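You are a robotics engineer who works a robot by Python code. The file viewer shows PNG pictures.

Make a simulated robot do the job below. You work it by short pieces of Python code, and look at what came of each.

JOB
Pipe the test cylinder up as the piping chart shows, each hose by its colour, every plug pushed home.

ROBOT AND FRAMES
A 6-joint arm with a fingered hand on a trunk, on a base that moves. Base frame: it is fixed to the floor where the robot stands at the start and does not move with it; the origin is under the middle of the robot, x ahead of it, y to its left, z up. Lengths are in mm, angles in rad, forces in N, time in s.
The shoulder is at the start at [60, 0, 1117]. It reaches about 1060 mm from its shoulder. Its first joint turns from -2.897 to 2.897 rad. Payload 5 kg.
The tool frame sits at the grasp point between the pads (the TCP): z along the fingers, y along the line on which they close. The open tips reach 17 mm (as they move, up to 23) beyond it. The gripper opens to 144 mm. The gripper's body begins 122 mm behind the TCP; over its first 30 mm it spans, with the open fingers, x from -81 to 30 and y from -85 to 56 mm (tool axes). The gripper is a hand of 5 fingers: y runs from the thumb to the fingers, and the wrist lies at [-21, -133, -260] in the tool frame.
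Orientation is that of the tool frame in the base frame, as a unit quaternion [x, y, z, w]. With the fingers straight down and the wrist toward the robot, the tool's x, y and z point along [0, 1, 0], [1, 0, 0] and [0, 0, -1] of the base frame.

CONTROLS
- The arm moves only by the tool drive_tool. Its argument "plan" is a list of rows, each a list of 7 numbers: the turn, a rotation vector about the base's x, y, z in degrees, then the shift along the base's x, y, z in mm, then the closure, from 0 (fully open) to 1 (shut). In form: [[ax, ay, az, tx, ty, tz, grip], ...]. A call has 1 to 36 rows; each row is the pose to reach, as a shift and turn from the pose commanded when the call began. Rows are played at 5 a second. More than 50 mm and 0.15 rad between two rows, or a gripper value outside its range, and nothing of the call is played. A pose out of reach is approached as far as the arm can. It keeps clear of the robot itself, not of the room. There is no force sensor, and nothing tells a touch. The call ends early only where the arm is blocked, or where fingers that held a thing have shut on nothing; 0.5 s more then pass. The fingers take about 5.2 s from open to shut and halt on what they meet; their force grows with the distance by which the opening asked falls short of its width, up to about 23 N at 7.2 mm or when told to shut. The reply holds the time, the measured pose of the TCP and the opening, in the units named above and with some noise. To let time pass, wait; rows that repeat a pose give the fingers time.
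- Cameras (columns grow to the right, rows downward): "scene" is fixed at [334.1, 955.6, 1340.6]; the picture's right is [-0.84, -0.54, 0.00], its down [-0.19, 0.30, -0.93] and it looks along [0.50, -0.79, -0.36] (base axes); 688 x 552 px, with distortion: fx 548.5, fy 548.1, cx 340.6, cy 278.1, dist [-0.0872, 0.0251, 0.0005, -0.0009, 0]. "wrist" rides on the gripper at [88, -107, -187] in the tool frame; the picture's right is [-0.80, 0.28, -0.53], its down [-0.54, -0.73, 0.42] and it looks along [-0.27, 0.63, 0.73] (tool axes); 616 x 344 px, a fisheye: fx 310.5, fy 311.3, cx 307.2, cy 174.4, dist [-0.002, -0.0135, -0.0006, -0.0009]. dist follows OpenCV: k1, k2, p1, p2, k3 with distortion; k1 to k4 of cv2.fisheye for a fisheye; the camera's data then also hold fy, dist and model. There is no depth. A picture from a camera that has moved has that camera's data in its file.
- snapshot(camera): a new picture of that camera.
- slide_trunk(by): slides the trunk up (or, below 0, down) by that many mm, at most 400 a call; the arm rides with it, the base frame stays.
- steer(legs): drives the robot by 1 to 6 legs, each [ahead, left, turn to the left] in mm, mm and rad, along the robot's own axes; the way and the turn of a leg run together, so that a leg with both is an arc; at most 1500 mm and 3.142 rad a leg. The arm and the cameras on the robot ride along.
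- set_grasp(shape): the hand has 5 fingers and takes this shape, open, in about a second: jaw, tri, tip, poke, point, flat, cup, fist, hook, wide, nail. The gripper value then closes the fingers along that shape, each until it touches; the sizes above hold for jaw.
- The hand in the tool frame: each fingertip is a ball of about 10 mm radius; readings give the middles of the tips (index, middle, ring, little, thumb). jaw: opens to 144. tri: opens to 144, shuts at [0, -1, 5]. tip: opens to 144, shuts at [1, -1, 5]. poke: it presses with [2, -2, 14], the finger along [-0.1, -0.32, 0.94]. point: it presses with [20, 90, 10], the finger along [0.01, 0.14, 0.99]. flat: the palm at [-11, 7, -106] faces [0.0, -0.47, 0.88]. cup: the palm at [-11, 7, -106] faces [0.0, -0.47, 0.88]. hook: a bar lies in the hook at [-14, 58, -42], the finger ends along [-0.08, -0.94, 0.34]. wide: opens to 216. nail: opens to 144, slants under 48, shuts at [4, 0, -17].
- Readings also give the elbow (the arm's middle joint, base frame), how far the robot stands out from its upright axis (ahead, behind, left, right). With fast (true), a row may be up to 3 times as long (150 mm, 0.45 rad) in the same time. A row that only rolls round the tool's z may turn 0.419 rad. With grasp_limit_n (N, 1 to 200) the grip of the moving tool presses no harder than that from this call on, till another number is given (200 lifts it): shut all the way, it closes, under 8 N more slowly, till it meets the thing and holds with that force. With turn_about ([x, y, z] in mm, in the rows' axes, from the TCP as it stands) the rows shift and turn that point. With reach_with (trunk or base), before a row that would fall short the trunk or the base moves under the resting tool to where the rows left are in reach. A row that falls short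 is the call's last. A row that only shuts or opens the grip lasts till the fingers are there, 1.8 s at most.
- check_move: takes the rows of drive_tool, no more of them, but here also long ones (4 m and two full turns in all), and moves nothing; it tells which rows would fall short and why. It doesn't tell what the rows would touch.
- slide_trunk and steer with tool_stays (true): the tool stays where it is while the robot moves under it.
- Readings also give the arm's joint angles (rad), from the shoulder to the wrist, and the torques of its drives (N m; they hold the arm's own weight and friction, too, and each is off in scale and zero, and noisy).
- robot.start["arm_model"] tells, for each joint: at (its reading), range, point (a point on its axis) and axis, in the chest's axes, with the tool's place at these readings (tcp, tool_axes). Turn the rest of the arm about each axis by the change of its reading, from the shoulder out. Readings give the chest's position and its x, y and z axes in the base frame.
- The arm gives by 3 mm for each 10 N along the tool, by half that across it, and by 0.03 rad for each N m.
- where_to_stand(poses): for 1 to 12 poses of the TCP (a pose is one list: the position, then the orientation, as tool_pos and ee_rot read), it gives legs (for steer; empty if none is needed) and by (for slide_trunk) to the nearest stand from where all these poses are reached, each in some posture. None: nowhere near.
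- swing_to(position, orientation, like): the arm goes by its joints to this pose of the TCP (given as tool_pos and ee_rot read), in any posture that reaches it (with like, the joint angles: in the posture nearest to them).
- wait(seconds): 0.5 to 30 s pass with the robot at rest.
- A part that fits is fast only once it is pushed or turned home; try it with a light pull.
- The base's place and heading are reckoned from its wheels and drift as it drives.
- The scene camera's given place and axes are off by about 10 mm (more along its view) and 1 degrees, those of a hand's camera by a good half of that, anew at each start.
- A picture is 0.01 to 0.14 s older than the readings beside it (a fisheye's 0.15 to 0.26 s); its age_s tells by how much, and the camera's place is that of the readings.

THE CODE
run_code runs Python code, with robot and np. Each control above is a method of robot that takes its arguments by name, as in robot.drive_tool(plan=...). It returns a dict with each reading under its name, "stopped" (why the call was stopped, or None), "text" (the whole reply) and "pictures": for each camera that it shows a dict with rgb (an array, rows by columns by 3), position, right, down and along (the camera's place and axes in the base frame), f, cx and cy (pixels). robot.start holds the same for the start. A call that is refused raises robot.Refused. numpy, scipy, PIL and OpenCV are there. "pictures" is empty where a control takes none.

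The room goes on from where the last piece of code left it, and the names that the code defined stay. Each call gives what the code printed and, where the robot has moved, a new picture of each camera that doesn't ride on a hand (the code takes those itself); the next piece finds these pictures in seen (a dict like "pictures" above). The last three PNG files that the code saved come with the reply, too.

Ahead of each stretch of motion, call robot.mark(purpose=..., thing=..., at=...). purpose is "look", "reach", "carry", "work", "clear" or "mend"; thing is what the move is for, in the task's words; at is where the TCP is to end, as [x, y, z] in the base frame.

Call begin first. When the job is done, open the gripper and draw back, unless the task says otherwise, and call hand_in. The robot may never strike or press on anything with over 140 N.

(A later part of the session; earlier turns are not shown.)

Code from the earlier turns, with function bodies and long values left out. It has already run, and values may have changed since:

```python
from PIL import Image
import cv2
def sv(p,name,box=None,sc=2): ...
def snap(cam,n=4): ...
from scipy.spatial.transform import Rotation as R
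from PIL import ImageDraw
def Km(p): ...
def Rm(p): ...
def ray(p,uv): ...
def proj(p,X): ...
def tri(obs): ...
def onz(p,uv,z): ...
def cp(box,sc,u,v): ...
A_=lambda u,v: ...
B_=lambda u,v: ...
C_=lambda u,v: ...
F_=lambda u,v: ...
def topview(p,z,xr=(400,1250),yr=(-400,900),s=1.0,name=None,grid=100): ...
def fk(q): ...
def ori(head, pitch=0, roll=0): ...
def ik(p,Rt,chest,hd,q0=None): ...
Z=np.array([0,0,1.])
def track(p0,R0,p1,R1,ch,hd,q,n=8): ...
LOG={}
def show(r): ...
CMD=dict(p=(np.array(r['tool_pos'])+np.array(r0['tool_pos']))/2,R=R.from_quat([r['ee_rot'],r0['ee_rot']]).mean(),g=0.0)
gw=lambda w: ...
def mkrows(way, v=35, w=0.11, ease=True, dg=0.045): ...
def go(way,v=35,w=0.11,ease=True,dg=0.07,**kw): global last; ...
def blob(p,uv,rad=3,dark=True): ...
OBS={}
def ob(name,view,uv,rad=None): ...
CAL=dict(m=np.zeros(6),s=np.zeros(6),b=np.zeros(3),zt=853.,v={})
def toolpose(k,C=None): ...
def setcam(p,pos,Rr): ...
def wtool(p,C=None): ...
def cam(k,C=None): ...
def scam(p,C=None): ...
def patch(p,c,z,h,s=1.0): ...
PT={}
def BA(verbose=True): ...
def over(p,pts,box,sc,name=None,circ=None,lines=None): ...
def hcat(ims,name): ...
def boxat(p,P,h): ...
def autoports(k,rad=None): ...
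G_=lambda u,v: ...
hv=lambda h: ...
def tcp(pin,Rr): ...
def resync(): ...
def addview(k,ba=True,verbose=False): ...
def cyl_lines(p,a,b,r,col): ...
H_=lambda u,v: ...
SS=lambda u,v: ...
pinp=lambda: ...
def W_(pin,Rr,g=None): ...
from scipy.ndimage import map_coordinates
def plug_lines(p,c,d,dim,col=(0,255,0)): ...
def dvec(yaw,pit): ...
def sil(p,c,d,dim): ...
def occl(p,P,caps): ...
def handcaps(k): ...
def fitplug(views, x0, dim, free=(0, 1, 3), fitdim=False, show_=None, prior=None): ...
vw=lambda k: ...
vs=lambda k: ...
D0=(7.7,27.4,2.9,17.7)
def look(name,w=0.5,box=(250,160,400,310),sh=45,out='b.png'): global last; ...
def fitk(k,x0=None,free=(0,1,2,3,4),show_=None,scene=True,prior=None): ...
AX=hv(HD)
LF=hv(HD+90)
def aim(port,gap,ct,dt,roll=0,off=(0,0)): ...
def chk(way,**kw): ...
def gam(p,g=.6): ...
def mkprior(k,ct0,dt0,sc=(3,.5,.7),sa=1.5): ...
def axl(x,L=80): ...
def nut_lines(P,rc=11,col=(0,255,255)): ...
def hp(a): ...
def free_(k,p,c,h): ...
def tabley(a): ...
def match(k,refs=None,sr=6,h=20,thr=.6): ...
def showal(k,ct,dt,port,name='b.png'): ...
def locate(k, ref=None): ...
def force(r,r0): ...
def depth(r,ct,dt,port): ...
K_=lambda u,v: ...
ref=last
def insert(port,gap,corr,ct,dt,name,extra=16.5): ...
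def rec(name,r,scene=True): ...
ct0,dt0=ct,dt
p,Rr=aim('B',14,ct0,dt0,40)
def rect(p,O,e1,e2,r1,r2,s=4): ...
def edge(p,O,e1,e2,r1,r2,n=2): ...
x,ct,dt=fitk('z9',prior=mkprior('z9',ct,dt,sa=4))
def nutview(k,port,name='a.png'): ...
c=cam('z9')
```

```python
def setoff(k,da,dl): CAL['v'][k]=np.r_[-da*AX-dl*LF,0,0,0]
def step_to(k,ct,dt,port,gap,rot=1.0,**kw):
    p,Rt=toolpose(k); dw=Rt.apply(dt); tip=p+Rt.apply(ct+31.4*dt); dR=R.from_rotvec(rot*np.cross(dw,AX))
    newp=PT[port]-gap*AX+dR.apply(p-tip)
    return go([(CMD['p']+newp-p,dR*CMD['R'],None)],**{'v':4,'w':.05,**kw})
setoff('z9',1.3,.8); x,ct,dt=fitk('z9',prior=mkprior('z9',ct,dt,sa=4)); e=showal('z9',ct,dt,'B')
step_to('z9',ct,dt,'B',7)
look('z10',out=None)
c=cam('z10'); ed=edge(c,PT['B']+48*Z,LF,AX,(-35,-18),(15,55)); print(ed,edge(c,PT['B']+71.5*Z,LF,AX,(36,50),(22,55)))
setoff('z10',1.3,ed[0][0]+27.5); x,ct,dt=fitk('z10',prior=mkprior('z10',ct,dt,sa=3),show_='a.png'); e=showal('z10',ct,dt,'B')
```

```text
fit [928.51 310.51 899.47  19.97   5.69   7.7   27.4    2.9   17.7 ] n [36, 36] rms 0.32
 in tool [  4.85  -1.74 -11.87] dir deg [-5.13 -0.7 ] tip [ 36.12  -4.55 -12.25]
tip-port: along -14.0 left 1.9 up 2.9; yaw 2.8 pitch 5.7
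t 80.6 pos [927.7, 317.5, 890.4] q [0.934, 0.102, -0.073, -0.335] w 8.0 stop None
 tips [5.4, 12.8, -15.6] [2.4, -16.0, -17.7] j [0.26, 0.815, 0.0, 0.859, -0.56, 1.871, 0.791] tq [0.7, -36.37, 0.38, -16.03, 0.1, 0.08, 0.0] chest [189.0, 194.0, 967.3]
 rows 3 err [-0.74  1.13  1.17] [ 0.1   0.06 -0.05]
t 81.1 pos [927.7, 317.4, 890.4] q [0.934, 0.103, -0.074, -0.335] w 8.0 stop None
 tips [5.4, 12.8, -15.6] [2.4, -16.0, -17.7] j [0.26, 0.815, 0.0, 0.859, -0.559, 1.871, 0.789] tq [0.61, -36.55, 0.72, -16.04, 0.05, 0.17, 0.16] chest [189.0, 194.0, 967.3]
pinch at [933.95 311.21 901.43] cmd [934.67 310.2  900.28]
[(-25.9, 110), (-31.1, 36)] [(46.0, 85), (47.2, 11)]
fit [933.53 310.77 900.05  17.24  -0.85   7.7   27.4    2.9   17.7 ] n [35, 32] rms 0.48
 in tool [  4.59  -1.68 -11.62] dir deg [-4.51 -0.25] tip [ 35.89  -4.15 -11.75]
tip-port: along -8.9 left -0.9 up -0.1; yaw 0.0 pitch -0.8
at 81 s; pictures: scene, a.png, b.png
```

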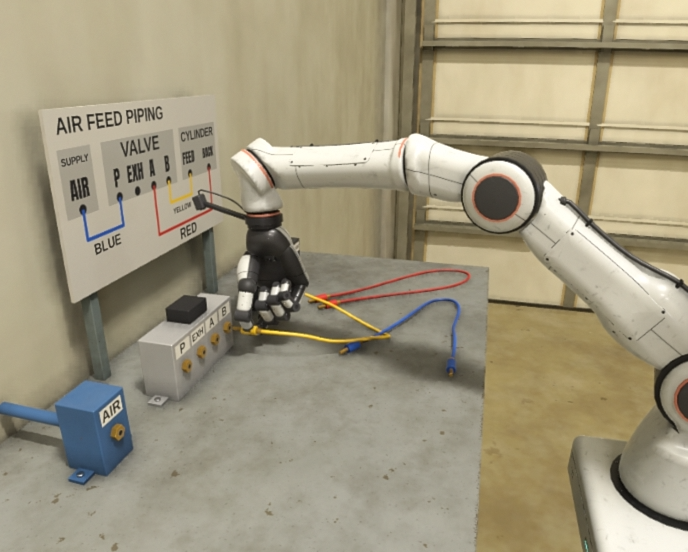

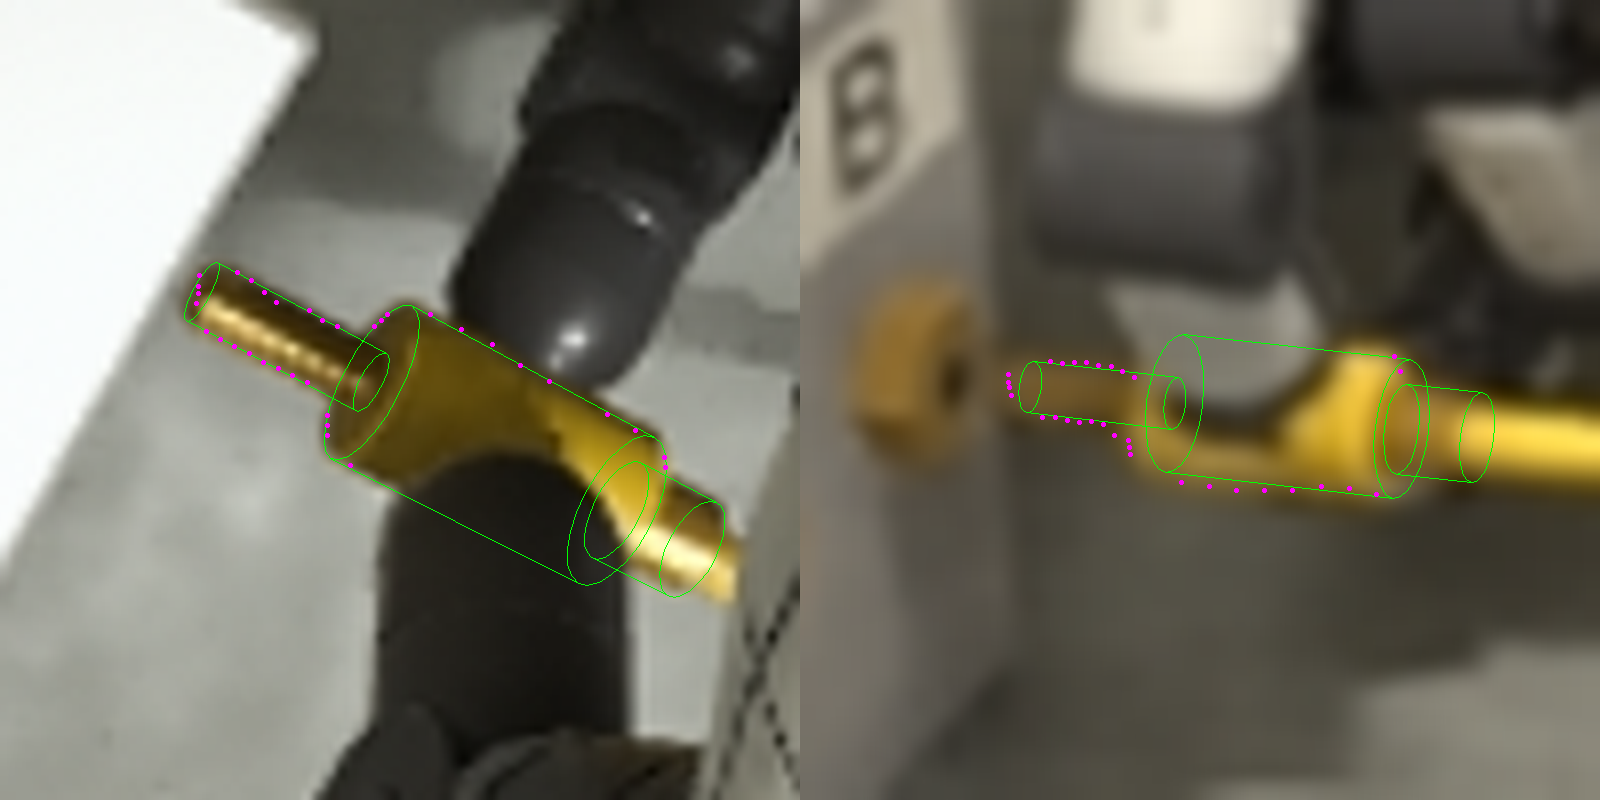

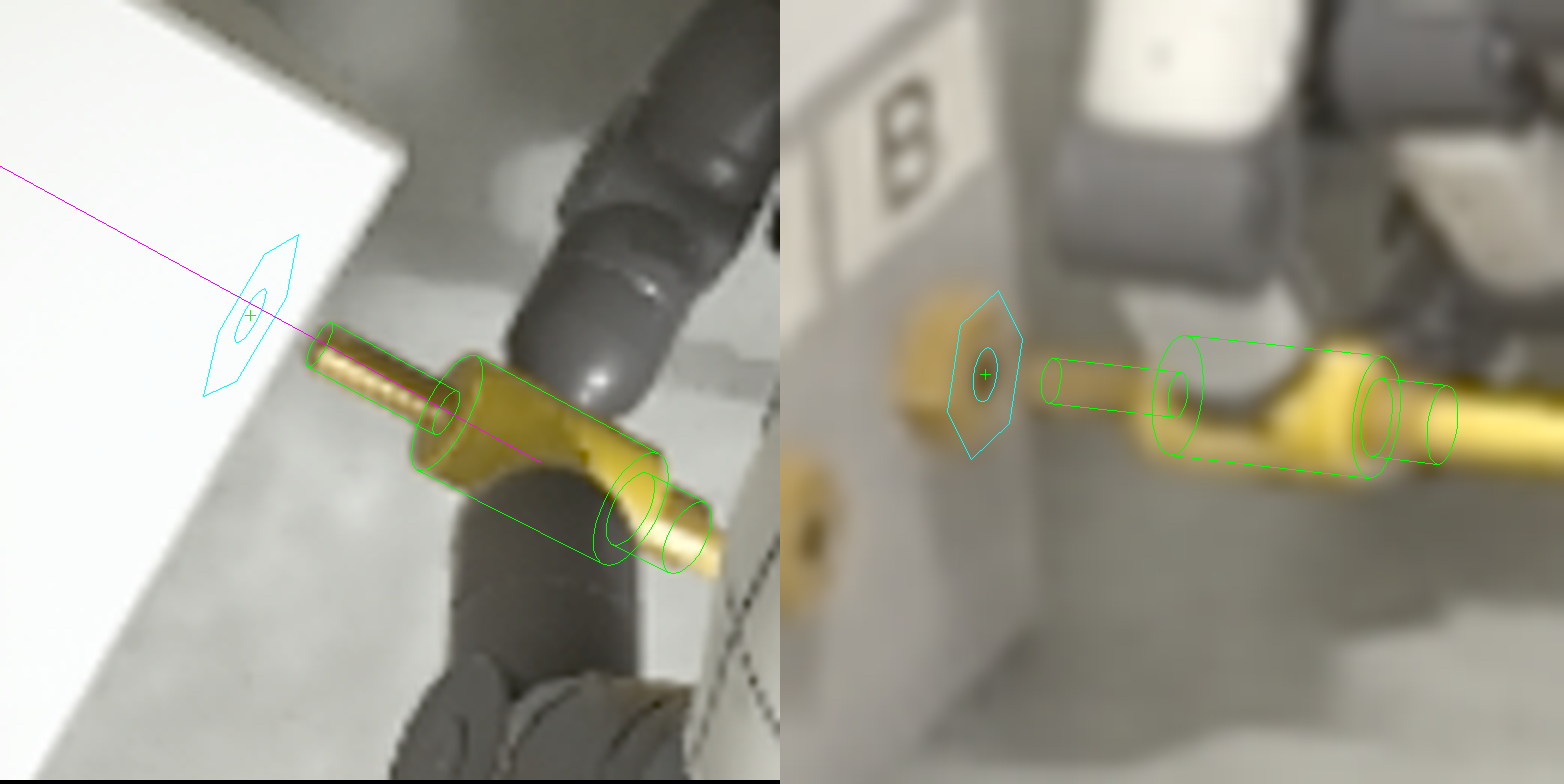

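```python
setoff('z10',0,1.1); x,ct,dt=fitk('z10',prior=mkprior('z10',ct,dt,sa=3)); e=showal('z10',ct,dt,'B')
def insert(k,port,ct,dt,name,extra=19.5):
    global ref
    ref=LOG[k]['r']; p,Rt=toolpose(k); e=p+Rt.apply(ct+31.4*dt)-PT[port]; off=np.array([e@AX,e@LF,e[2]])-depth(ref,ct,dt,port)
    dep=lambda r:depth(r,ct,dt,port)+off
    robot.mark(purpose='work',thing=name,at=[float(v) for v in (CMD['p']+(20-e@AX)*AX).round()])
    r=last
    for tgt in (-2.,3.):
        d=dep(r); r=go([(CMD['p']+(tgt-d[0])*AX*.35-d[1]*LF-d[2]*Z,None,None),(CMD['p']+(tgt-d[0])*AX-d[1]*LF-d[2]*Z,None,None)],v=3.5 if tgt<0 else 2,ease=False); F=force(r,ref); print('F',F,'dep',dep(r))
    if F[0]>5.5 or r['stopped']: print('RESISTS'); return False
    r=go([(CMD['p']+extra*AX,None,None)],v=3.4,ease=False,grasp_limit_n=200); print('F',force(r,ref),'dep',dep(r)); return True
ct0,dt0=ct,dt
ok=insert('z10','B',ct,dt,'yellow hose plug, pushed home in B')
look('z11',w=0,out='a.png');  e=showal('z11',ct0,dt0,'B')
```

```text
fit [934.59 311.62 900.11  17.16  -0.62   7.7   27.4    2.9   17.7 ] n [35, 36] rms 0.39
 in tool [  4.56  -1.72 -11.67] dir deg [-4.6  -0.48] tip [ 35.85  -4.24 -11.93]
tip-port: along -7.6 left -0.4 up 0.1; yaw -0.0 pitch -0.6
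t 81.7 pos [933.4, 318.3, 890.3] q [0.934, 0.103, -0.073, -0.333] w 8.0 stop None
 tips [5.4, 12.8, -15.6] [2.4, -16.0, -17.7] j [0.258, 0.84, 0.0, 0.819, -0.571, 1.894, 0.78] tq [0.1, -36.22, 1.29, -16.49, -0.05, 0.28, 0.17] chest [189.2, 194.0, 967.3]
 rows 2 err [-0.29 -0.12  1.17] [-0.1   0.    0.07]
F [-0.54  0.05  0.15] dep [-1.92 -1.2   0.07]
t 82.7 pos [938.5, 320.5, 890.0] q [0.934, 0.103, -0.073, -0.335] w 8.0 stop None
 tips [5.4, 12.8, -15.6] [2.4, -16.0, -17.7] j [0.255, 0.866, 0.0, 0.773, -0.583, 1.918, 0.771] tq [-0.74, -36.88, 1.02, -15.76, 0.29, 0.2, 0.1] chest [189.1, 194.0, 967.3]
 rows 3 err [ 0.47 -0.52  0.94] [0.11 0.03 0.06]
F [ 0.77  1.14 -0.9 ] dep [ 3.6  -0.66 -0.23]
t 84.3 pos [955.8, 325.7, 889.2] q [0.934, 0.1, -0.073, -0.335] w 7.4 stop None
 tips [5.4, 12.8, -15.6] [1.6, -16.7, -19.3] j [0.251, 0.976, 0.0, 0.585, -0.642, 2.035, 0.724] tq [-3.11, -38.82, 0.75, -19.06, 1.5, -1.55, 0.68] chest [188.8, 194.1, 967.5]
 rows 6 err [-0.86 -1.09  0.14] [ 0.09  0.14 -0.26]
F [15.99  2.   -0.51] dep [21.64 -1.01 -1.1 ]
pinch at [962.01 319.47 900.22] cmd [962.88 320.61 900.11]
tip-port: along 21.6 left 0.1 up -1.1; yaw -0.4 pitch -0.6
at 84 s; pictures: scene, a.png, b.png
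```

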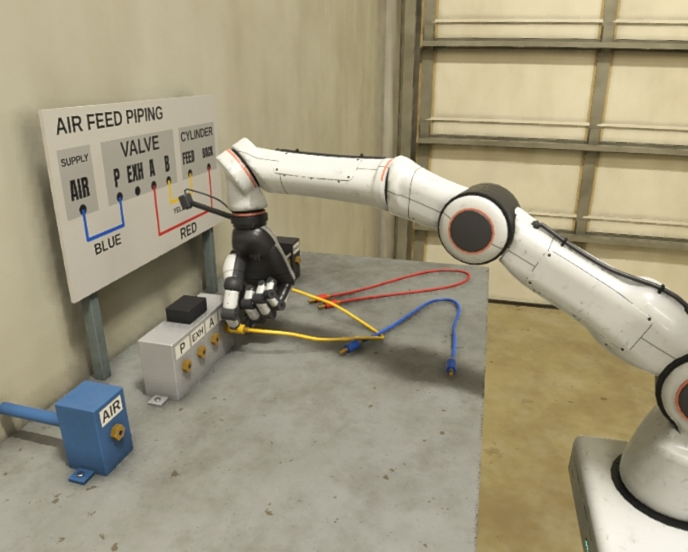

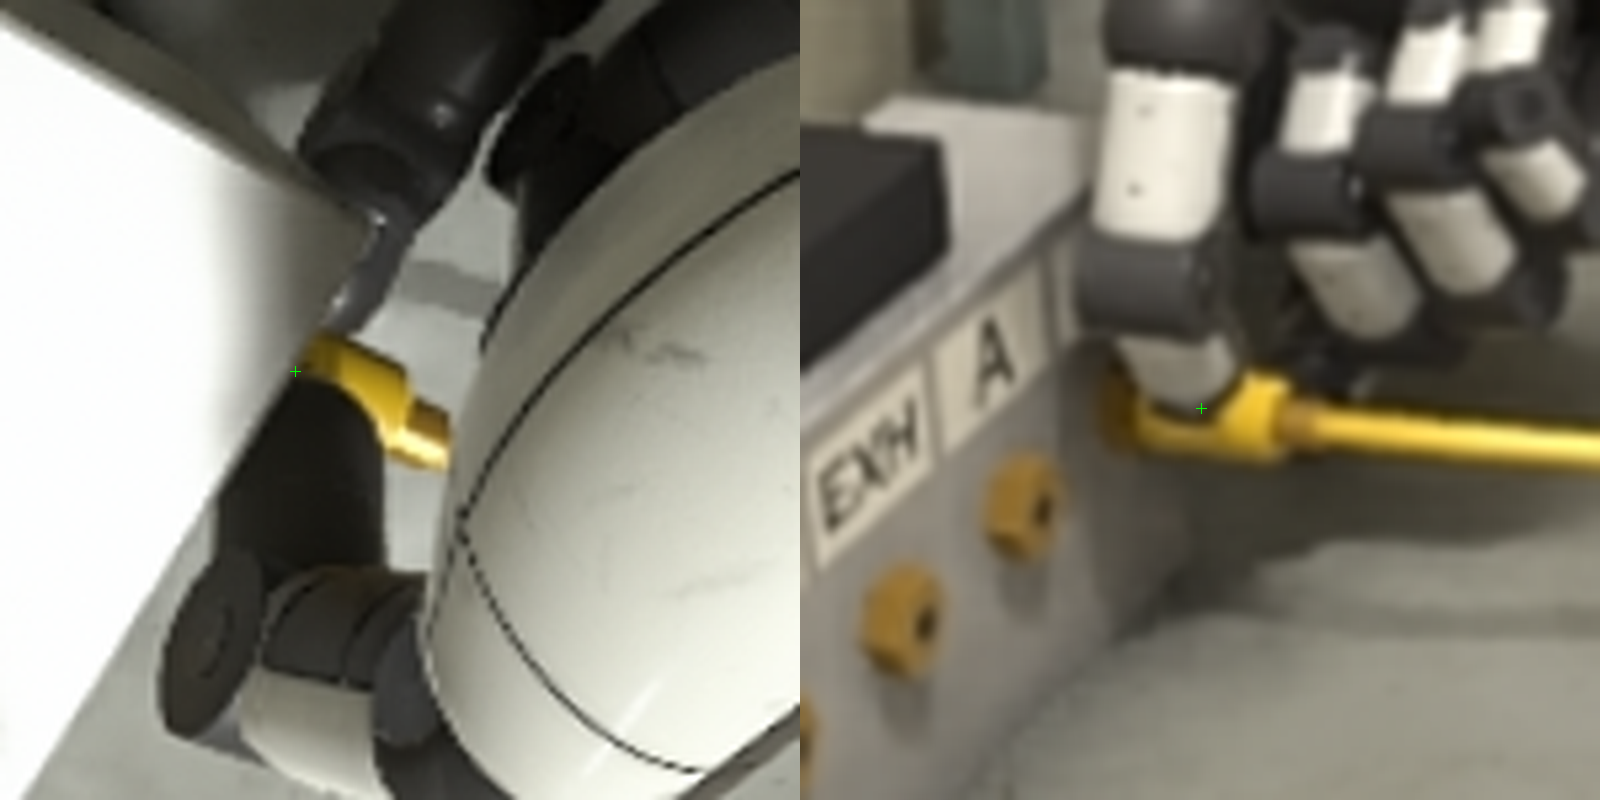

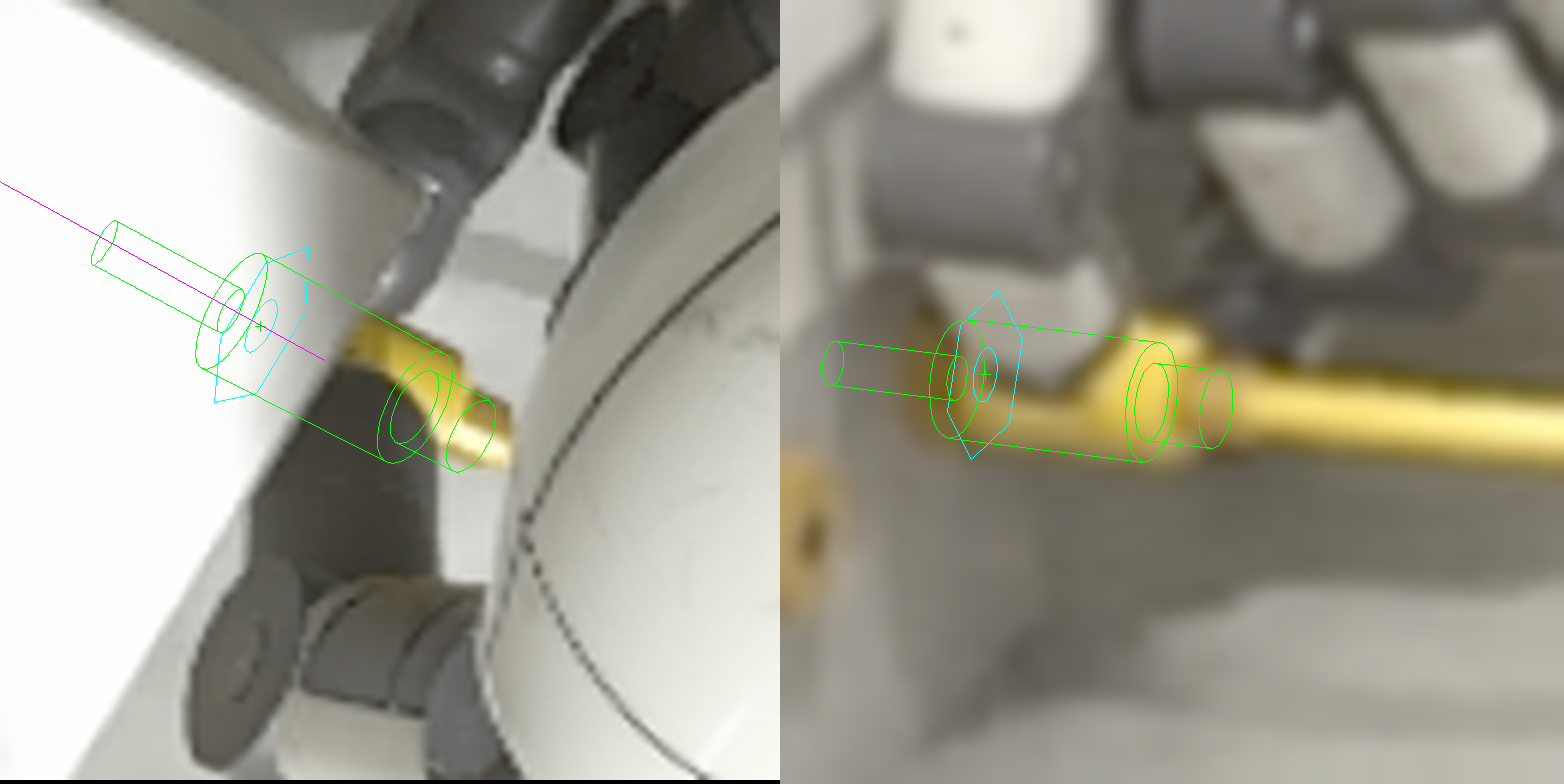

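```python
def seat(port,S_=None,name=None):
    s_=scam(S_ or snap('scene',10)); P=PT[port]
    return over(gam(s_,.8),[],boxat(s_,P-15*AX,22),12,name,lines=plug_lines(s_,P-13.5*AX,AX,D0)[:4])
def press_pull(port,push=2,pull=8.5):
    r=go([(CMD['p']+push*AX,None,None)],v=3,ease=False); print('F',force(r,ref),depth(r,ct0,dt0,port)); a=seat(port)
    r=go([(CMD['p']-pull*AX,None,None)],v=4.6,ease=False); print('F',force(r,ref),depth(r,ct0,dt0,port)); hcat([a,seat(port)],'a.png')
press_pull('B')
```

```text
t 84.9 pos [957.6, 325.7, 890.7] q [0.934, 0.099, -0.072, -0.335] w 6.8 stop None
 tips [5.4, 12.8, -15.6] [0.0, -15.0, -17.3] j [0.251, 0.984, 0.0, 0.569, -0.648, 2.044, 0.723] tq [-3.55, -38.59, 0.53, -19.51, 1.52, -1.4, 0.55] chest [188.9, 194.1, 967.4]
 rows 1 err [-0.97 -1.68  1.64] [ 0.09  0.07 -0.41]
F [15.23  2.31  0.07] [23.35 -0.48  0.42]
t 85.8 pos [952.9, 326.2, 890.6] q [0.934, 0.103, -0.073, -0.334] w 6.9 stop None
 tips [5.4, 12.8, -15.6] [3.0, -15.7, -17.6] j [0.251, 0.941, 0.0, 0.641, -0.625, 2.0, 0.737] tq [-0.7, -37.23, 0.33, -13.22, 0.04, 2.04, -0.49] chest [191.7, 194.3, 968.5]
 rows 2 err [2.45 1.33 1.54] [0.01 0.01 0.06]
F [-11.2    2.84   0.22] [19.06  1.7   0.35]
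at 86 s; pictures: scene, a.png
```

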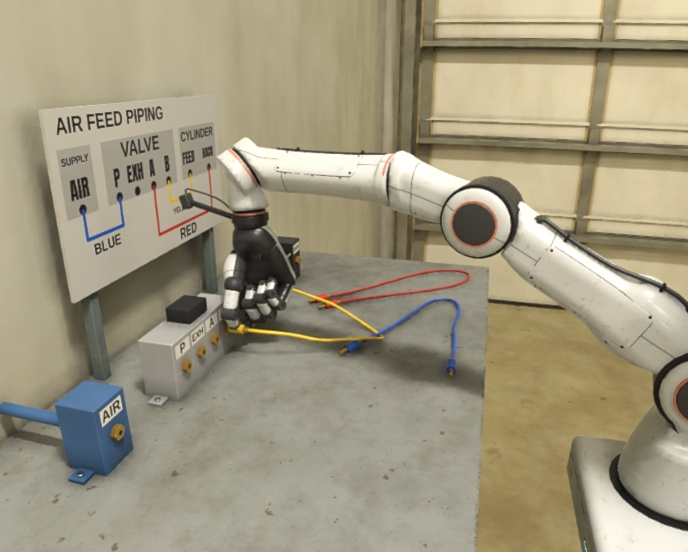

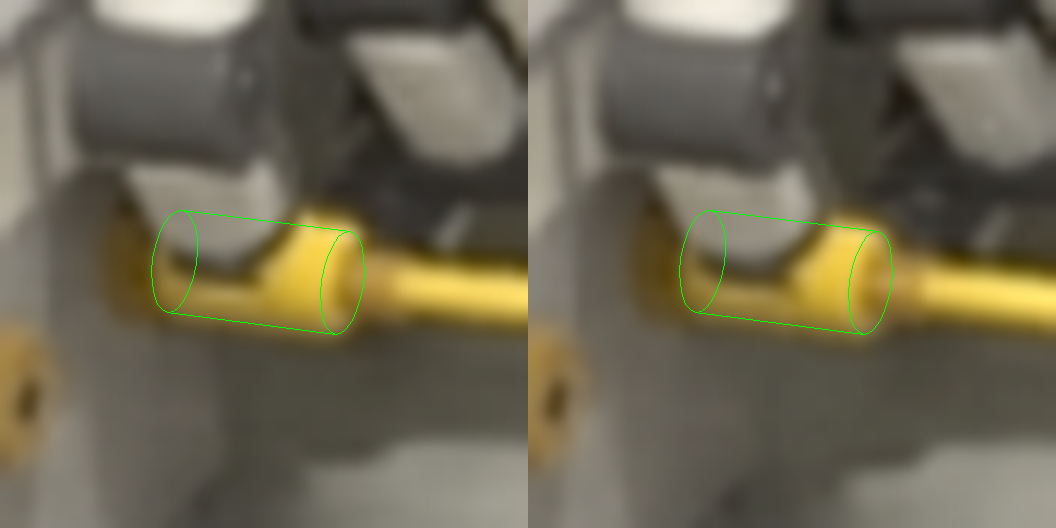

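```python
s_=scam(snap('scene',10)); a=onz(s_,cp((280,270),8,485,660),858.4); b=onz(s_,cp((280,270),8,583,610),858.4); d=(a-b)/np.linalg.norm(a-b)
x=fitplug([(s_,[],1.)],[*b,np.degrees(np.arctan2(d[1],d[0])),0],D0,free=(0,1,3))
def release(name,relax=3):
    robot.mark(purpose='clear',thing=name,at=[float(v) for v in (CMD['p']+CMD['R'].apply([0,0,-25])).round()])
    go([(CMD['p']+relax*AX,None,gw(26))],dg=1,grasp_limit_n=20); go([(None,None,None)])
    return (CMD['p']+CMD['R'].apply([-4,0,-24]),None,None)
w1=release('yellow hose plug in B')
robot.mark(purpose='reach',thing='blue hose plug',at=[float(x[0].round()),float(x[1].round()),846])
go([w1,([900,290,945],ori(30,0,25),None),W_([x[0],x[1],945],ori(x[3],0,0),gw(25))])
look('br1',out=None); sv(LOG['br1']['W'],'a.png'); sv(LOG['br1']['S'],'b.png',(210,250,470,390),6)
```

```text
fit [788.71 199.06 858.4   78.23   0.     7.7   27.4    2.9   17.7 ] n [40] rms 0.43
t 86.4 pos [953.2, 326.1, 890.3] q [0.934, 0.103, -0.073, -0.334] w 9.8 stop None
 tips [5.9, 14.8, -16.3] [2.2, -16.3, -18.1] j [0.251, 0.956, 0.0, 0.614, -0.634, 2.018, 0.728] tq [-1.11, -37.14, 1.17, -15.19, 0.37, 0.37, 0.14] chest [188.9, 193.7, 968.2]
 rows 1 err [-0.11  0.35  1.24] [0.01 0.01 0.06]
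t 87.1 pos [954.2, 325.1, 890.4] q [0.934, 0.103, -0.073, -0.335] w 27.0 stop None
 tips [3.6, 23.6, -16.5] [2.5, -25.4, -18.2] j [0.25, 0.956, 0.0, 0.618, -0.632, 2.014, 0.73] tq [0.28, -38.17, 0.95, -16.17, -0.07, 0.17, 0.17] chest [189.1, 193.8, 968.1]
 rows 1 err [ 0.89 -0.65  1.34] [0.11 0.03 0.06]
t 90.6 pos [788.6, 194.4, 932.7] q [0.775, 0.632, 0.002, 0.001] w 26.9 stop None
 tips [3.2, 24.1, -14.9] [3.0, -24.8, -17.9] j [0.349, -0.066, 0.0, 2.053, -0.363, 0.6, 0.168] tq [0.18, -17.88, 1.17, -18.0, -0.43, -2.05, 0.15] chest [188.1, 194.4, 967.5]
 rows 15 err [-0.8  -0.63  1.2 ] [ 0.06 -0.25  0.16]
t 91.1 pos [788.7, 194.7, 932.5] q [0.776, 0.631, 0.001, 0.001] w 26.9 stop None
 tips [3.2, 24.1, -14.9] [3.0, -24.8, -17.9] j [0.347, -0.065, 0.0, 2.053, -0.367, 0.604, 0.171] tq [0.44, -17.39, 0.83, -17.95, -0.33, -1.92, 0.16] chest [188.1, 194.4, 967.5]
pinch at [787.96 198.72 946.  ] cmd [788.71 199.06 945.  ]
at 91 s; pictures: scene, a.png, b.png
```

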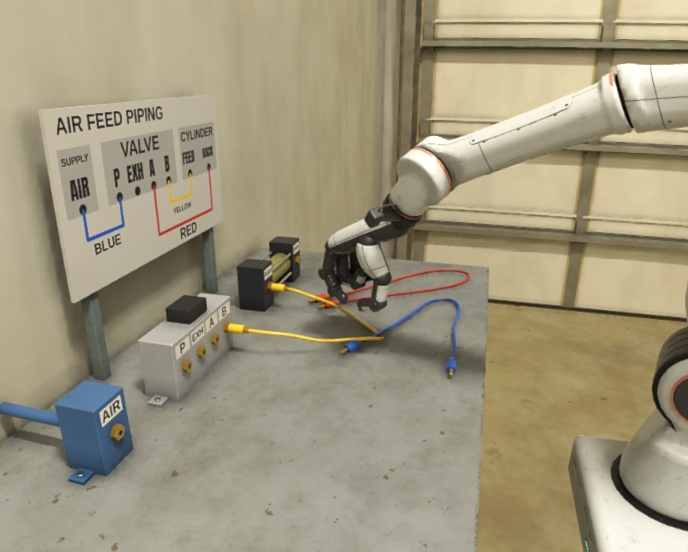

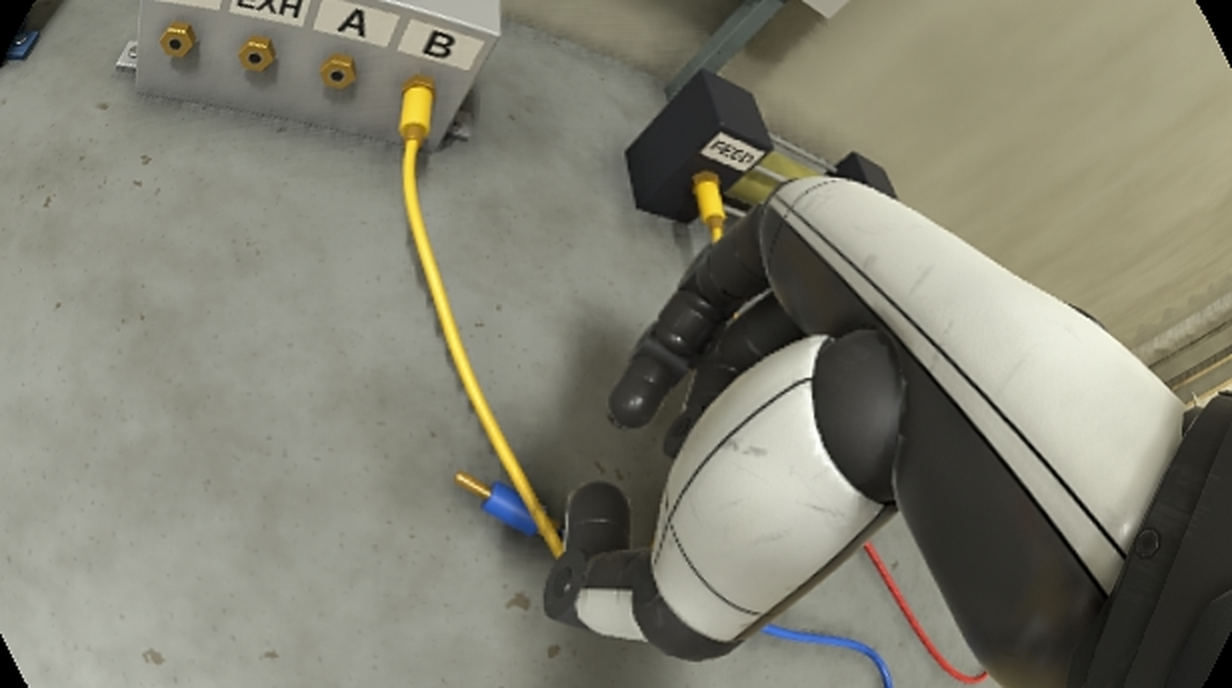

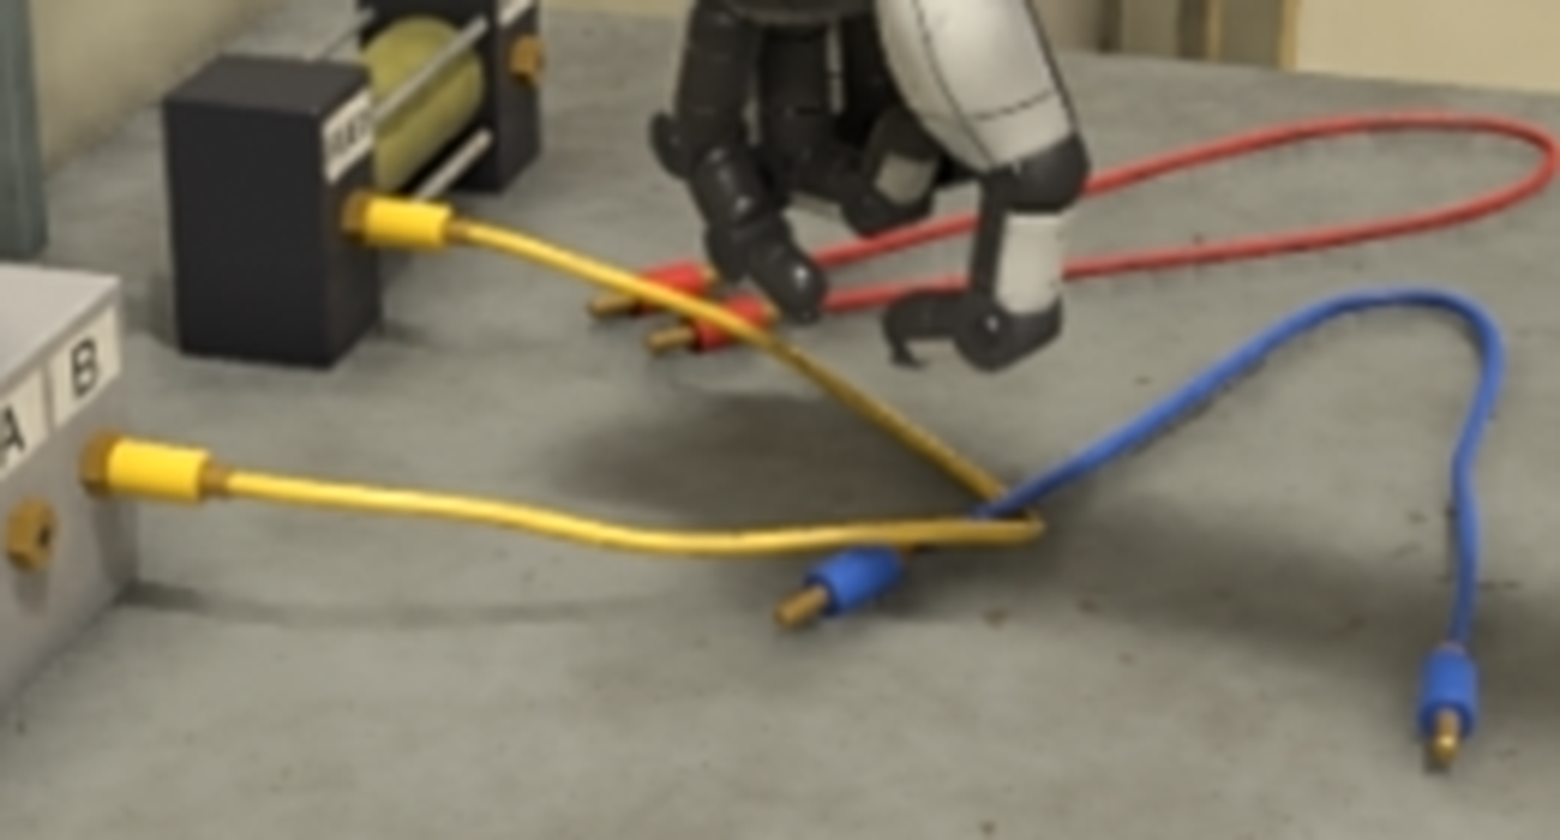

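```python
autoports_=autoports
for n in ('P','EXH','A'): OBS[n]['br1']=blob(LOG['br1']['W'],proj(cam('br1'),PT[n]),3.6)
print(match('br1')); BA()
def mask(p,col):
    im=p['rgb'].astype(float); r,g,b=im[...,0],im[...,1],im[...,2]
    return {'y':np.minimum(r,g*1.2)-b-25,'b':b-r-10,'r':r-g*1.35-10}[col].clip(0)
def hose3d(k,col,xr,yr,z0=852,z1=915):
    c=cam(k); s_=scam(LOG[k]['S']); X,Y,Zz=np.meshgrid(np.arange(*xr,1.5),np.arange(*yr,1.5),np.arange(z0,z1,1.5),indexing='ij'); P=np.c_[X.ravel(),Y.ravel(),Zz.ravel()]
    f=lambda p:map_coordinates(mask(p,col),proj(p,P).T[::-1],order=1); return P,np.minimum(f(c),f(s_))
P,w=hose3d('br1','y',(740,950),(120,330))
for xx in range(750,950,20):
    m=(abs(P[:,0]-xx)<2)&(w>40)
    if m.any(): print(np.average(P[m],0,w[m]))
s_=scam(LOG['br1']['S'])
x=fitplug([vw('br1'),vs('br1')],[788.7,199,858.4,78,0],D0,free=(0,1,2,3,4))
topview(s_,854,(560,1000),(-300,400),2,'c.png',grid=50)
for uv in ((1010,503),(1050,478),(1100,450),(1150,415),(1200,383),(1250,352)): print(onz(s_,cp((210,250),6,*uv),853.5),onz(s_,cp((210,250),6,*uv),859))
```

```text
44
m [-3.74 -3.68 -5.89  1.32 -5.94 -1.4 ] [0.36 0.37 0.41 0.55 0.59 1.25] 
s [ -3.05  11.9  -10.28  -5.31  -2.26  -7.03] b [-0.04  0.88  8.36] zt 849.6323223832035 0.3710863913615271
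  0 134 rms 0.48 [-0.    0.01  0.17  0.67 -1.01  0.13]
  S 78 rms 0.37 None
  bl1 36 rms 0.36 [ 0.32 -0.35  0.25  0.69 -1.39  1.14]
  bl11 31 rms 0.31 [-0.1   1.01  0.33  0.4  -0.33 -0.12]
  bl2 90 rms 0.55 [ 0.4  -0.28 -0.13  0.81 -0.67  0.79]
  bl3 80 rms 0.25 [ 1.05 -0.13 -0.37  1.81 -0.49  0.05]
  bl6 62 rms 0.3 [-0.32  0.88  0.59 -0.15  0.77  0.08]
  br1 47 rms 0.32 [-0.04  0.67  0.21  0.79 -0.99  1.2 ]
  st 70 rms 0.33 [-0.34 -0.7   0.1  -2.05  0.83  0.02]
  tr 116 rms 0.27 [ 0.22 -1.11  0.26 -0.77 -0.25  0.75]
  y1 54 rms 0.27 [ 0.79 -0.49  0.22 -0.85 -1.06 -2.09]
  y4 15 rms 0.61 [-0.12  1.06 -0.32  0.8  -0.85  0.08]
  y5 11 rms 1.46 [ 0.43  0.19 -0.65  0.34  0.57 -1.03]
  y6 9 rms 3.07 [-0.51 -0.53 -0.29  0.42  1.22 -1.7 ]
  z1 43 rms 0.3 [-0.67  0.64  0.03  0.07 -1.13 -1.06]
  z4 26 rms 0.74 [-0.13 -0.08 -0.2   0.08 -0.18  0.55]
  z5 3 rms 0.42 [-0.4  -0.07 -0.26 -0.64  0.51  0.32]
AIR [877.55 630.   899.42] uv 1026.4 337.0
P [929.92 460.29 899.57] uv 1025.3 159.4
EXH [944.22 414.46 899.45] uv 1025.2 111.3
A [958.42 368.9  899.46] uv 1025.0 63.6
B [972.51 323.09 899.52] uv 1024.7 15.7
FEED [1034.58  124.66  899.19] uv 1024.2 -192.2
BACK [1086.89  -46.32  899.59] uv 1022.7 -371.0
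[770.67 181.81 875.99]
[790.34 198.95 871.99]
[809.75 214.26 872.42]
[830.01 234.61 874.95]
[850.24 255.39 882.58]
[869.73 274.22 891.35]
[889.98 291.39 896.5 ]
[910.24 304.1  899.2 ]
[929.76 311.81 900.4 ]
fit [789.36 198.93 859.25  77.06  -3.33   7.7   27.4    2.9   17.7 ] n [43, 39] rms 0.5
[778.26 119.76 853.5 ] [773.1  129.54 859.  ]
[775.9   96.62 853.5 ] [770.77 106.67 859.  ]
[771.68  68.88 853.5 ] [766.6   79.25 859.  ]
[769.81  35.01 853.5 ] [764.75  45.77 859.  ]
[766.73   1.81 853.5 ] [761.7   12.95 859.  ]
[763.13 -32.08 853.5 ] [758.14 -20.55 859.  ]
at 91 s; pictures: c.png
```

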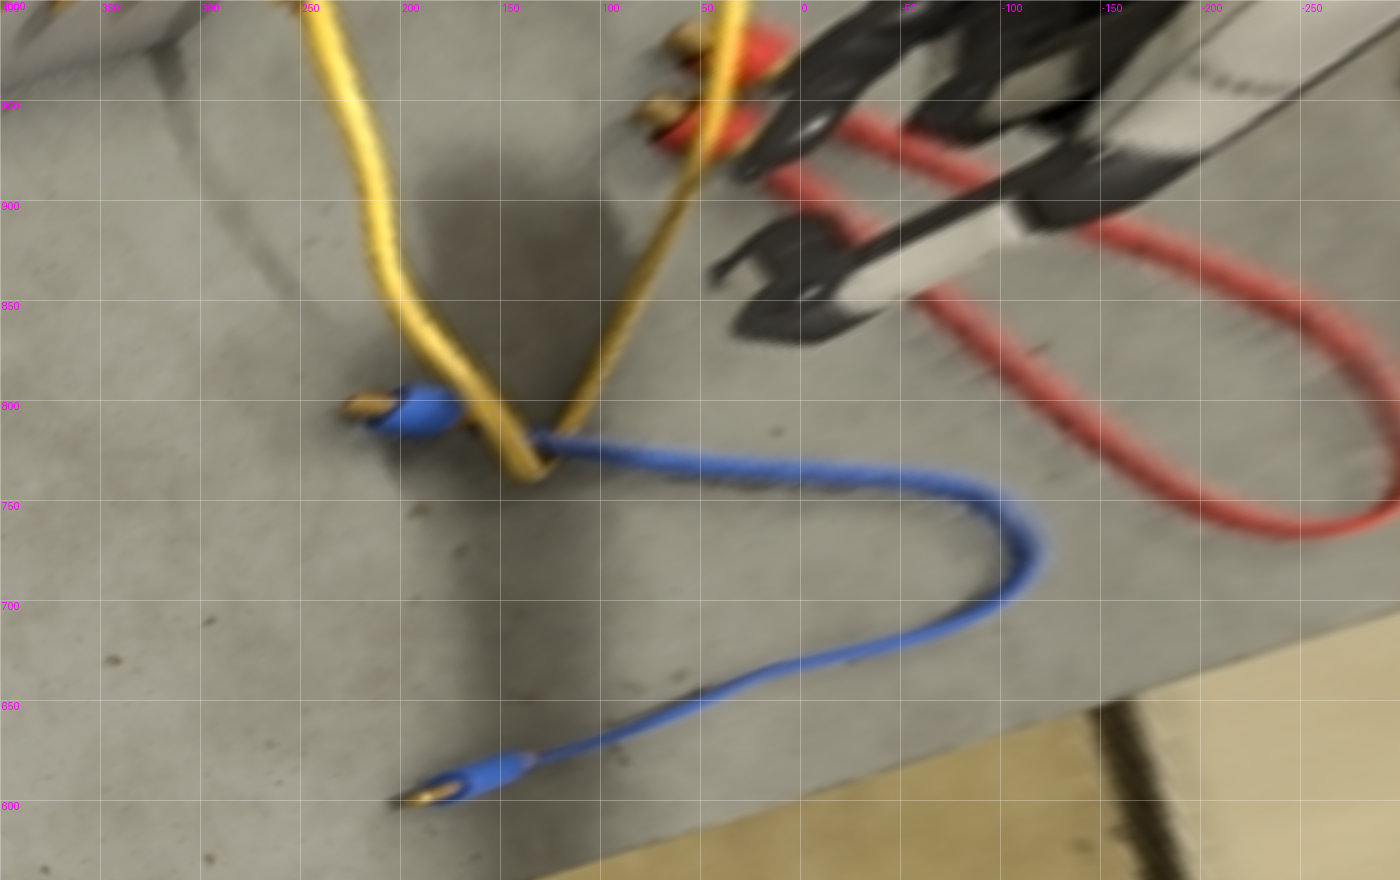

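```python
for n in list(OBS):
    for v in ('y5','y6','z5'): OBS[n].pop(v,None)
    if not OBS[n]: del OBS[n]
    elif len(OBS[n])<2: PT.pop(n,None)
robot.mark(purpose='reach',thing='blue hose, behind the yellow loop',at=[767,62,843])
go([W_([767,66,880],ori(85,0,-3),gw(20))],v=30)
look('br2')
P,w=hose3d('br2','b',(740,800),(30,130),851,875)
for yy in range(40,130,10):
    m=(abs(P[:,1]-yy)<2)&(w>15)
    if m.any(): print(np.average(P[m],0,w[m]))
```

```text
t 92.9 pos [768.5, 60.8, 868.6] q [0.737, 0.675, 0.02, 0.02] w 18.6 stop None
 tips [4.7, 20.8, -16.6] [2.8, -20.7, -17.6] j [0.723, 0.021, 0.0, 2.152, 0.522, 0.41, -0.944] tq [-0.01, -19.29, 1.4, -16.36, 0.64, -1.18, 0.19] chest [188.1, 194.1, 967.5]
 rows 6 err [-0.36 -1.22  2.  ] [ 0.12 -0.25 -0.02]
t 93.4 pos [768.5, 60.9, 868.6] q [0.737, 0.675, 0.019, 0.02] w 18.6 stop None
 tips [4.7, 20.8, -16.6] [2.8, -20.7, -17.6] j [0.721, 0.021, 0.0, 2.152, 0.518, 0.408, -0.939] tq [-0.04, -19.55, 0.73, -16.93, 0.62, -1.12, 0.17] chest [188.1, 194.1, 967.5]
pinch at [766.59  64.87 882.  ] cmd [767.  66. 880.]
[771.32  61.5  851.46]
[767.81  69.78 856.31]
[768.08  80.25 857.71]
[768.67  90.01 858.58]
[769.83  99.75 858.65]
[771.17 110.25 858.88]
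[771.5  119.94 860.28]
at 93 s; pictures: scene, b.png
```

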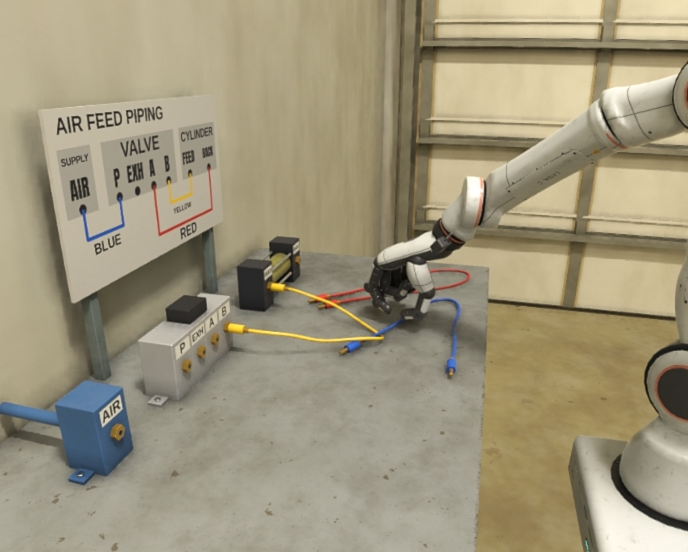

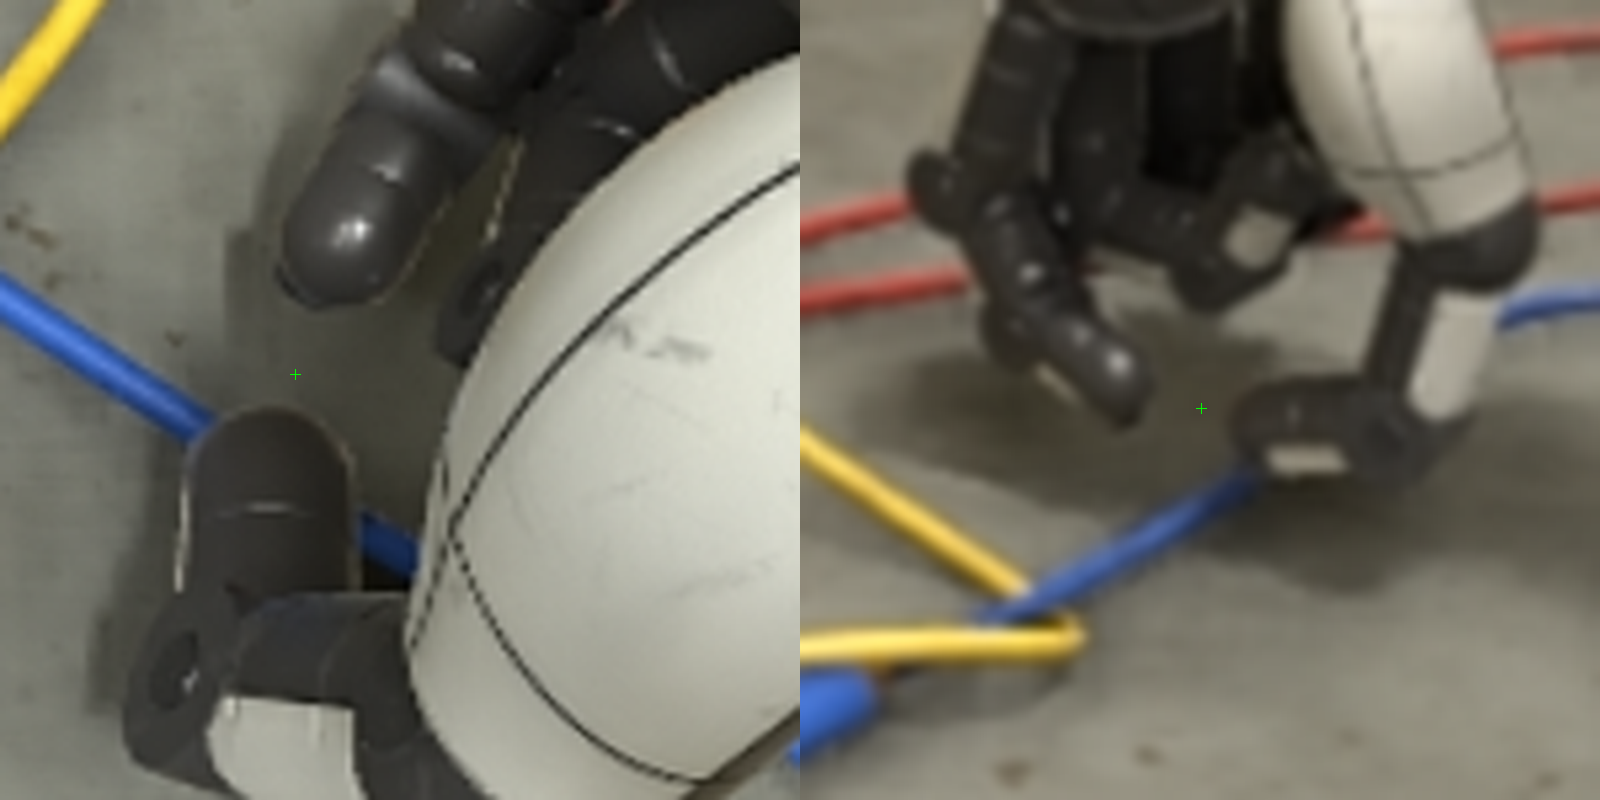

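```python
go([W_([767.5,76,856.5],ori(85,0,-3))],v=9)
r=go([(None,None,1.0)],dg=1,grasp_limit_n=6)
look('br3',w=0)
if r['grip_width']<9:
    robot.mark(purpose='carry',thing='blue hose end, out of the yellow loop',at=[758,-6,856])
    go([W_([759,-5,870],ori(84,0,0))],v=14)
    look('br4',w=0,out=None); sv(LOG['br4']['W'],'a.png'); sv(LOG['br4']['S'],'c.png',(290,250,500,390),7)
```

```text
t 95.2 pos [770.1, 71.4, 844.4] q [0.737, 0.676, 0.019, 0.02] w 20.1 stop None
 tips [4.7, 20.8, -16.6] [2.4, -22.5, -18.3] j [0.698, 0.052, 0.0, 2.182, 0.616, 0.339, -0.991] tq [1.16, -18.08, 0.49, -16.11, 0.7, -1.09, 0.13] chest [188.0, 194.1, 967.6]
 rows 3 err [ 0.74 -0.62  1.3 ] [ 0.04 -0.16  0.06]
t 96.9 pos [770.4, 71.1, 844.8] q [0.737, 0.675, 0.019, 0.02] w 0.0 stop None
 tips [5.1, 8.9, -15.1] [3.1, -12.9, -16.8] j [0.698, 0.052, 0.0, 2.182, 0.62, 0.339, -0.993] tq [0.6, -17.52, 0.68, -14.46, 0.3, -0.92, 0.08] chest [188.1, 194.1, 967.5]
 rows 1 err [ 1.04 -0.92  1.7 ] [ 0.04 -0.17 -0.03]
pinch at [768.49  75.08 858.2 ] cmd [767.5  76.  856.5]
t 98.8 pos [760.5, -9.5, 858.3] q [0.742, 0.67, 0.0, 0.002] w 0.0 stop None
 tips [5.1, 8.9, -15.1] [3.1, -12.9, -16.8] j [0.86, 0.119, 0.0, 2.042, 0.483, 0.527, -1.061] tq [1.09, -22.29, 0.82, -17.17, 0.75, -0.99, 0.09] chest [188.2, 193.9, 967.5]
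 rows 7 err [ 0.41 -0.56  1.8 ] [-0.17 -0.15  0.16]
pinch at [759.38  -5.52 871.79] cmd [759.  -5. 870.]
at 99 s; pictures: scene, b.png, a.png, c.png
```

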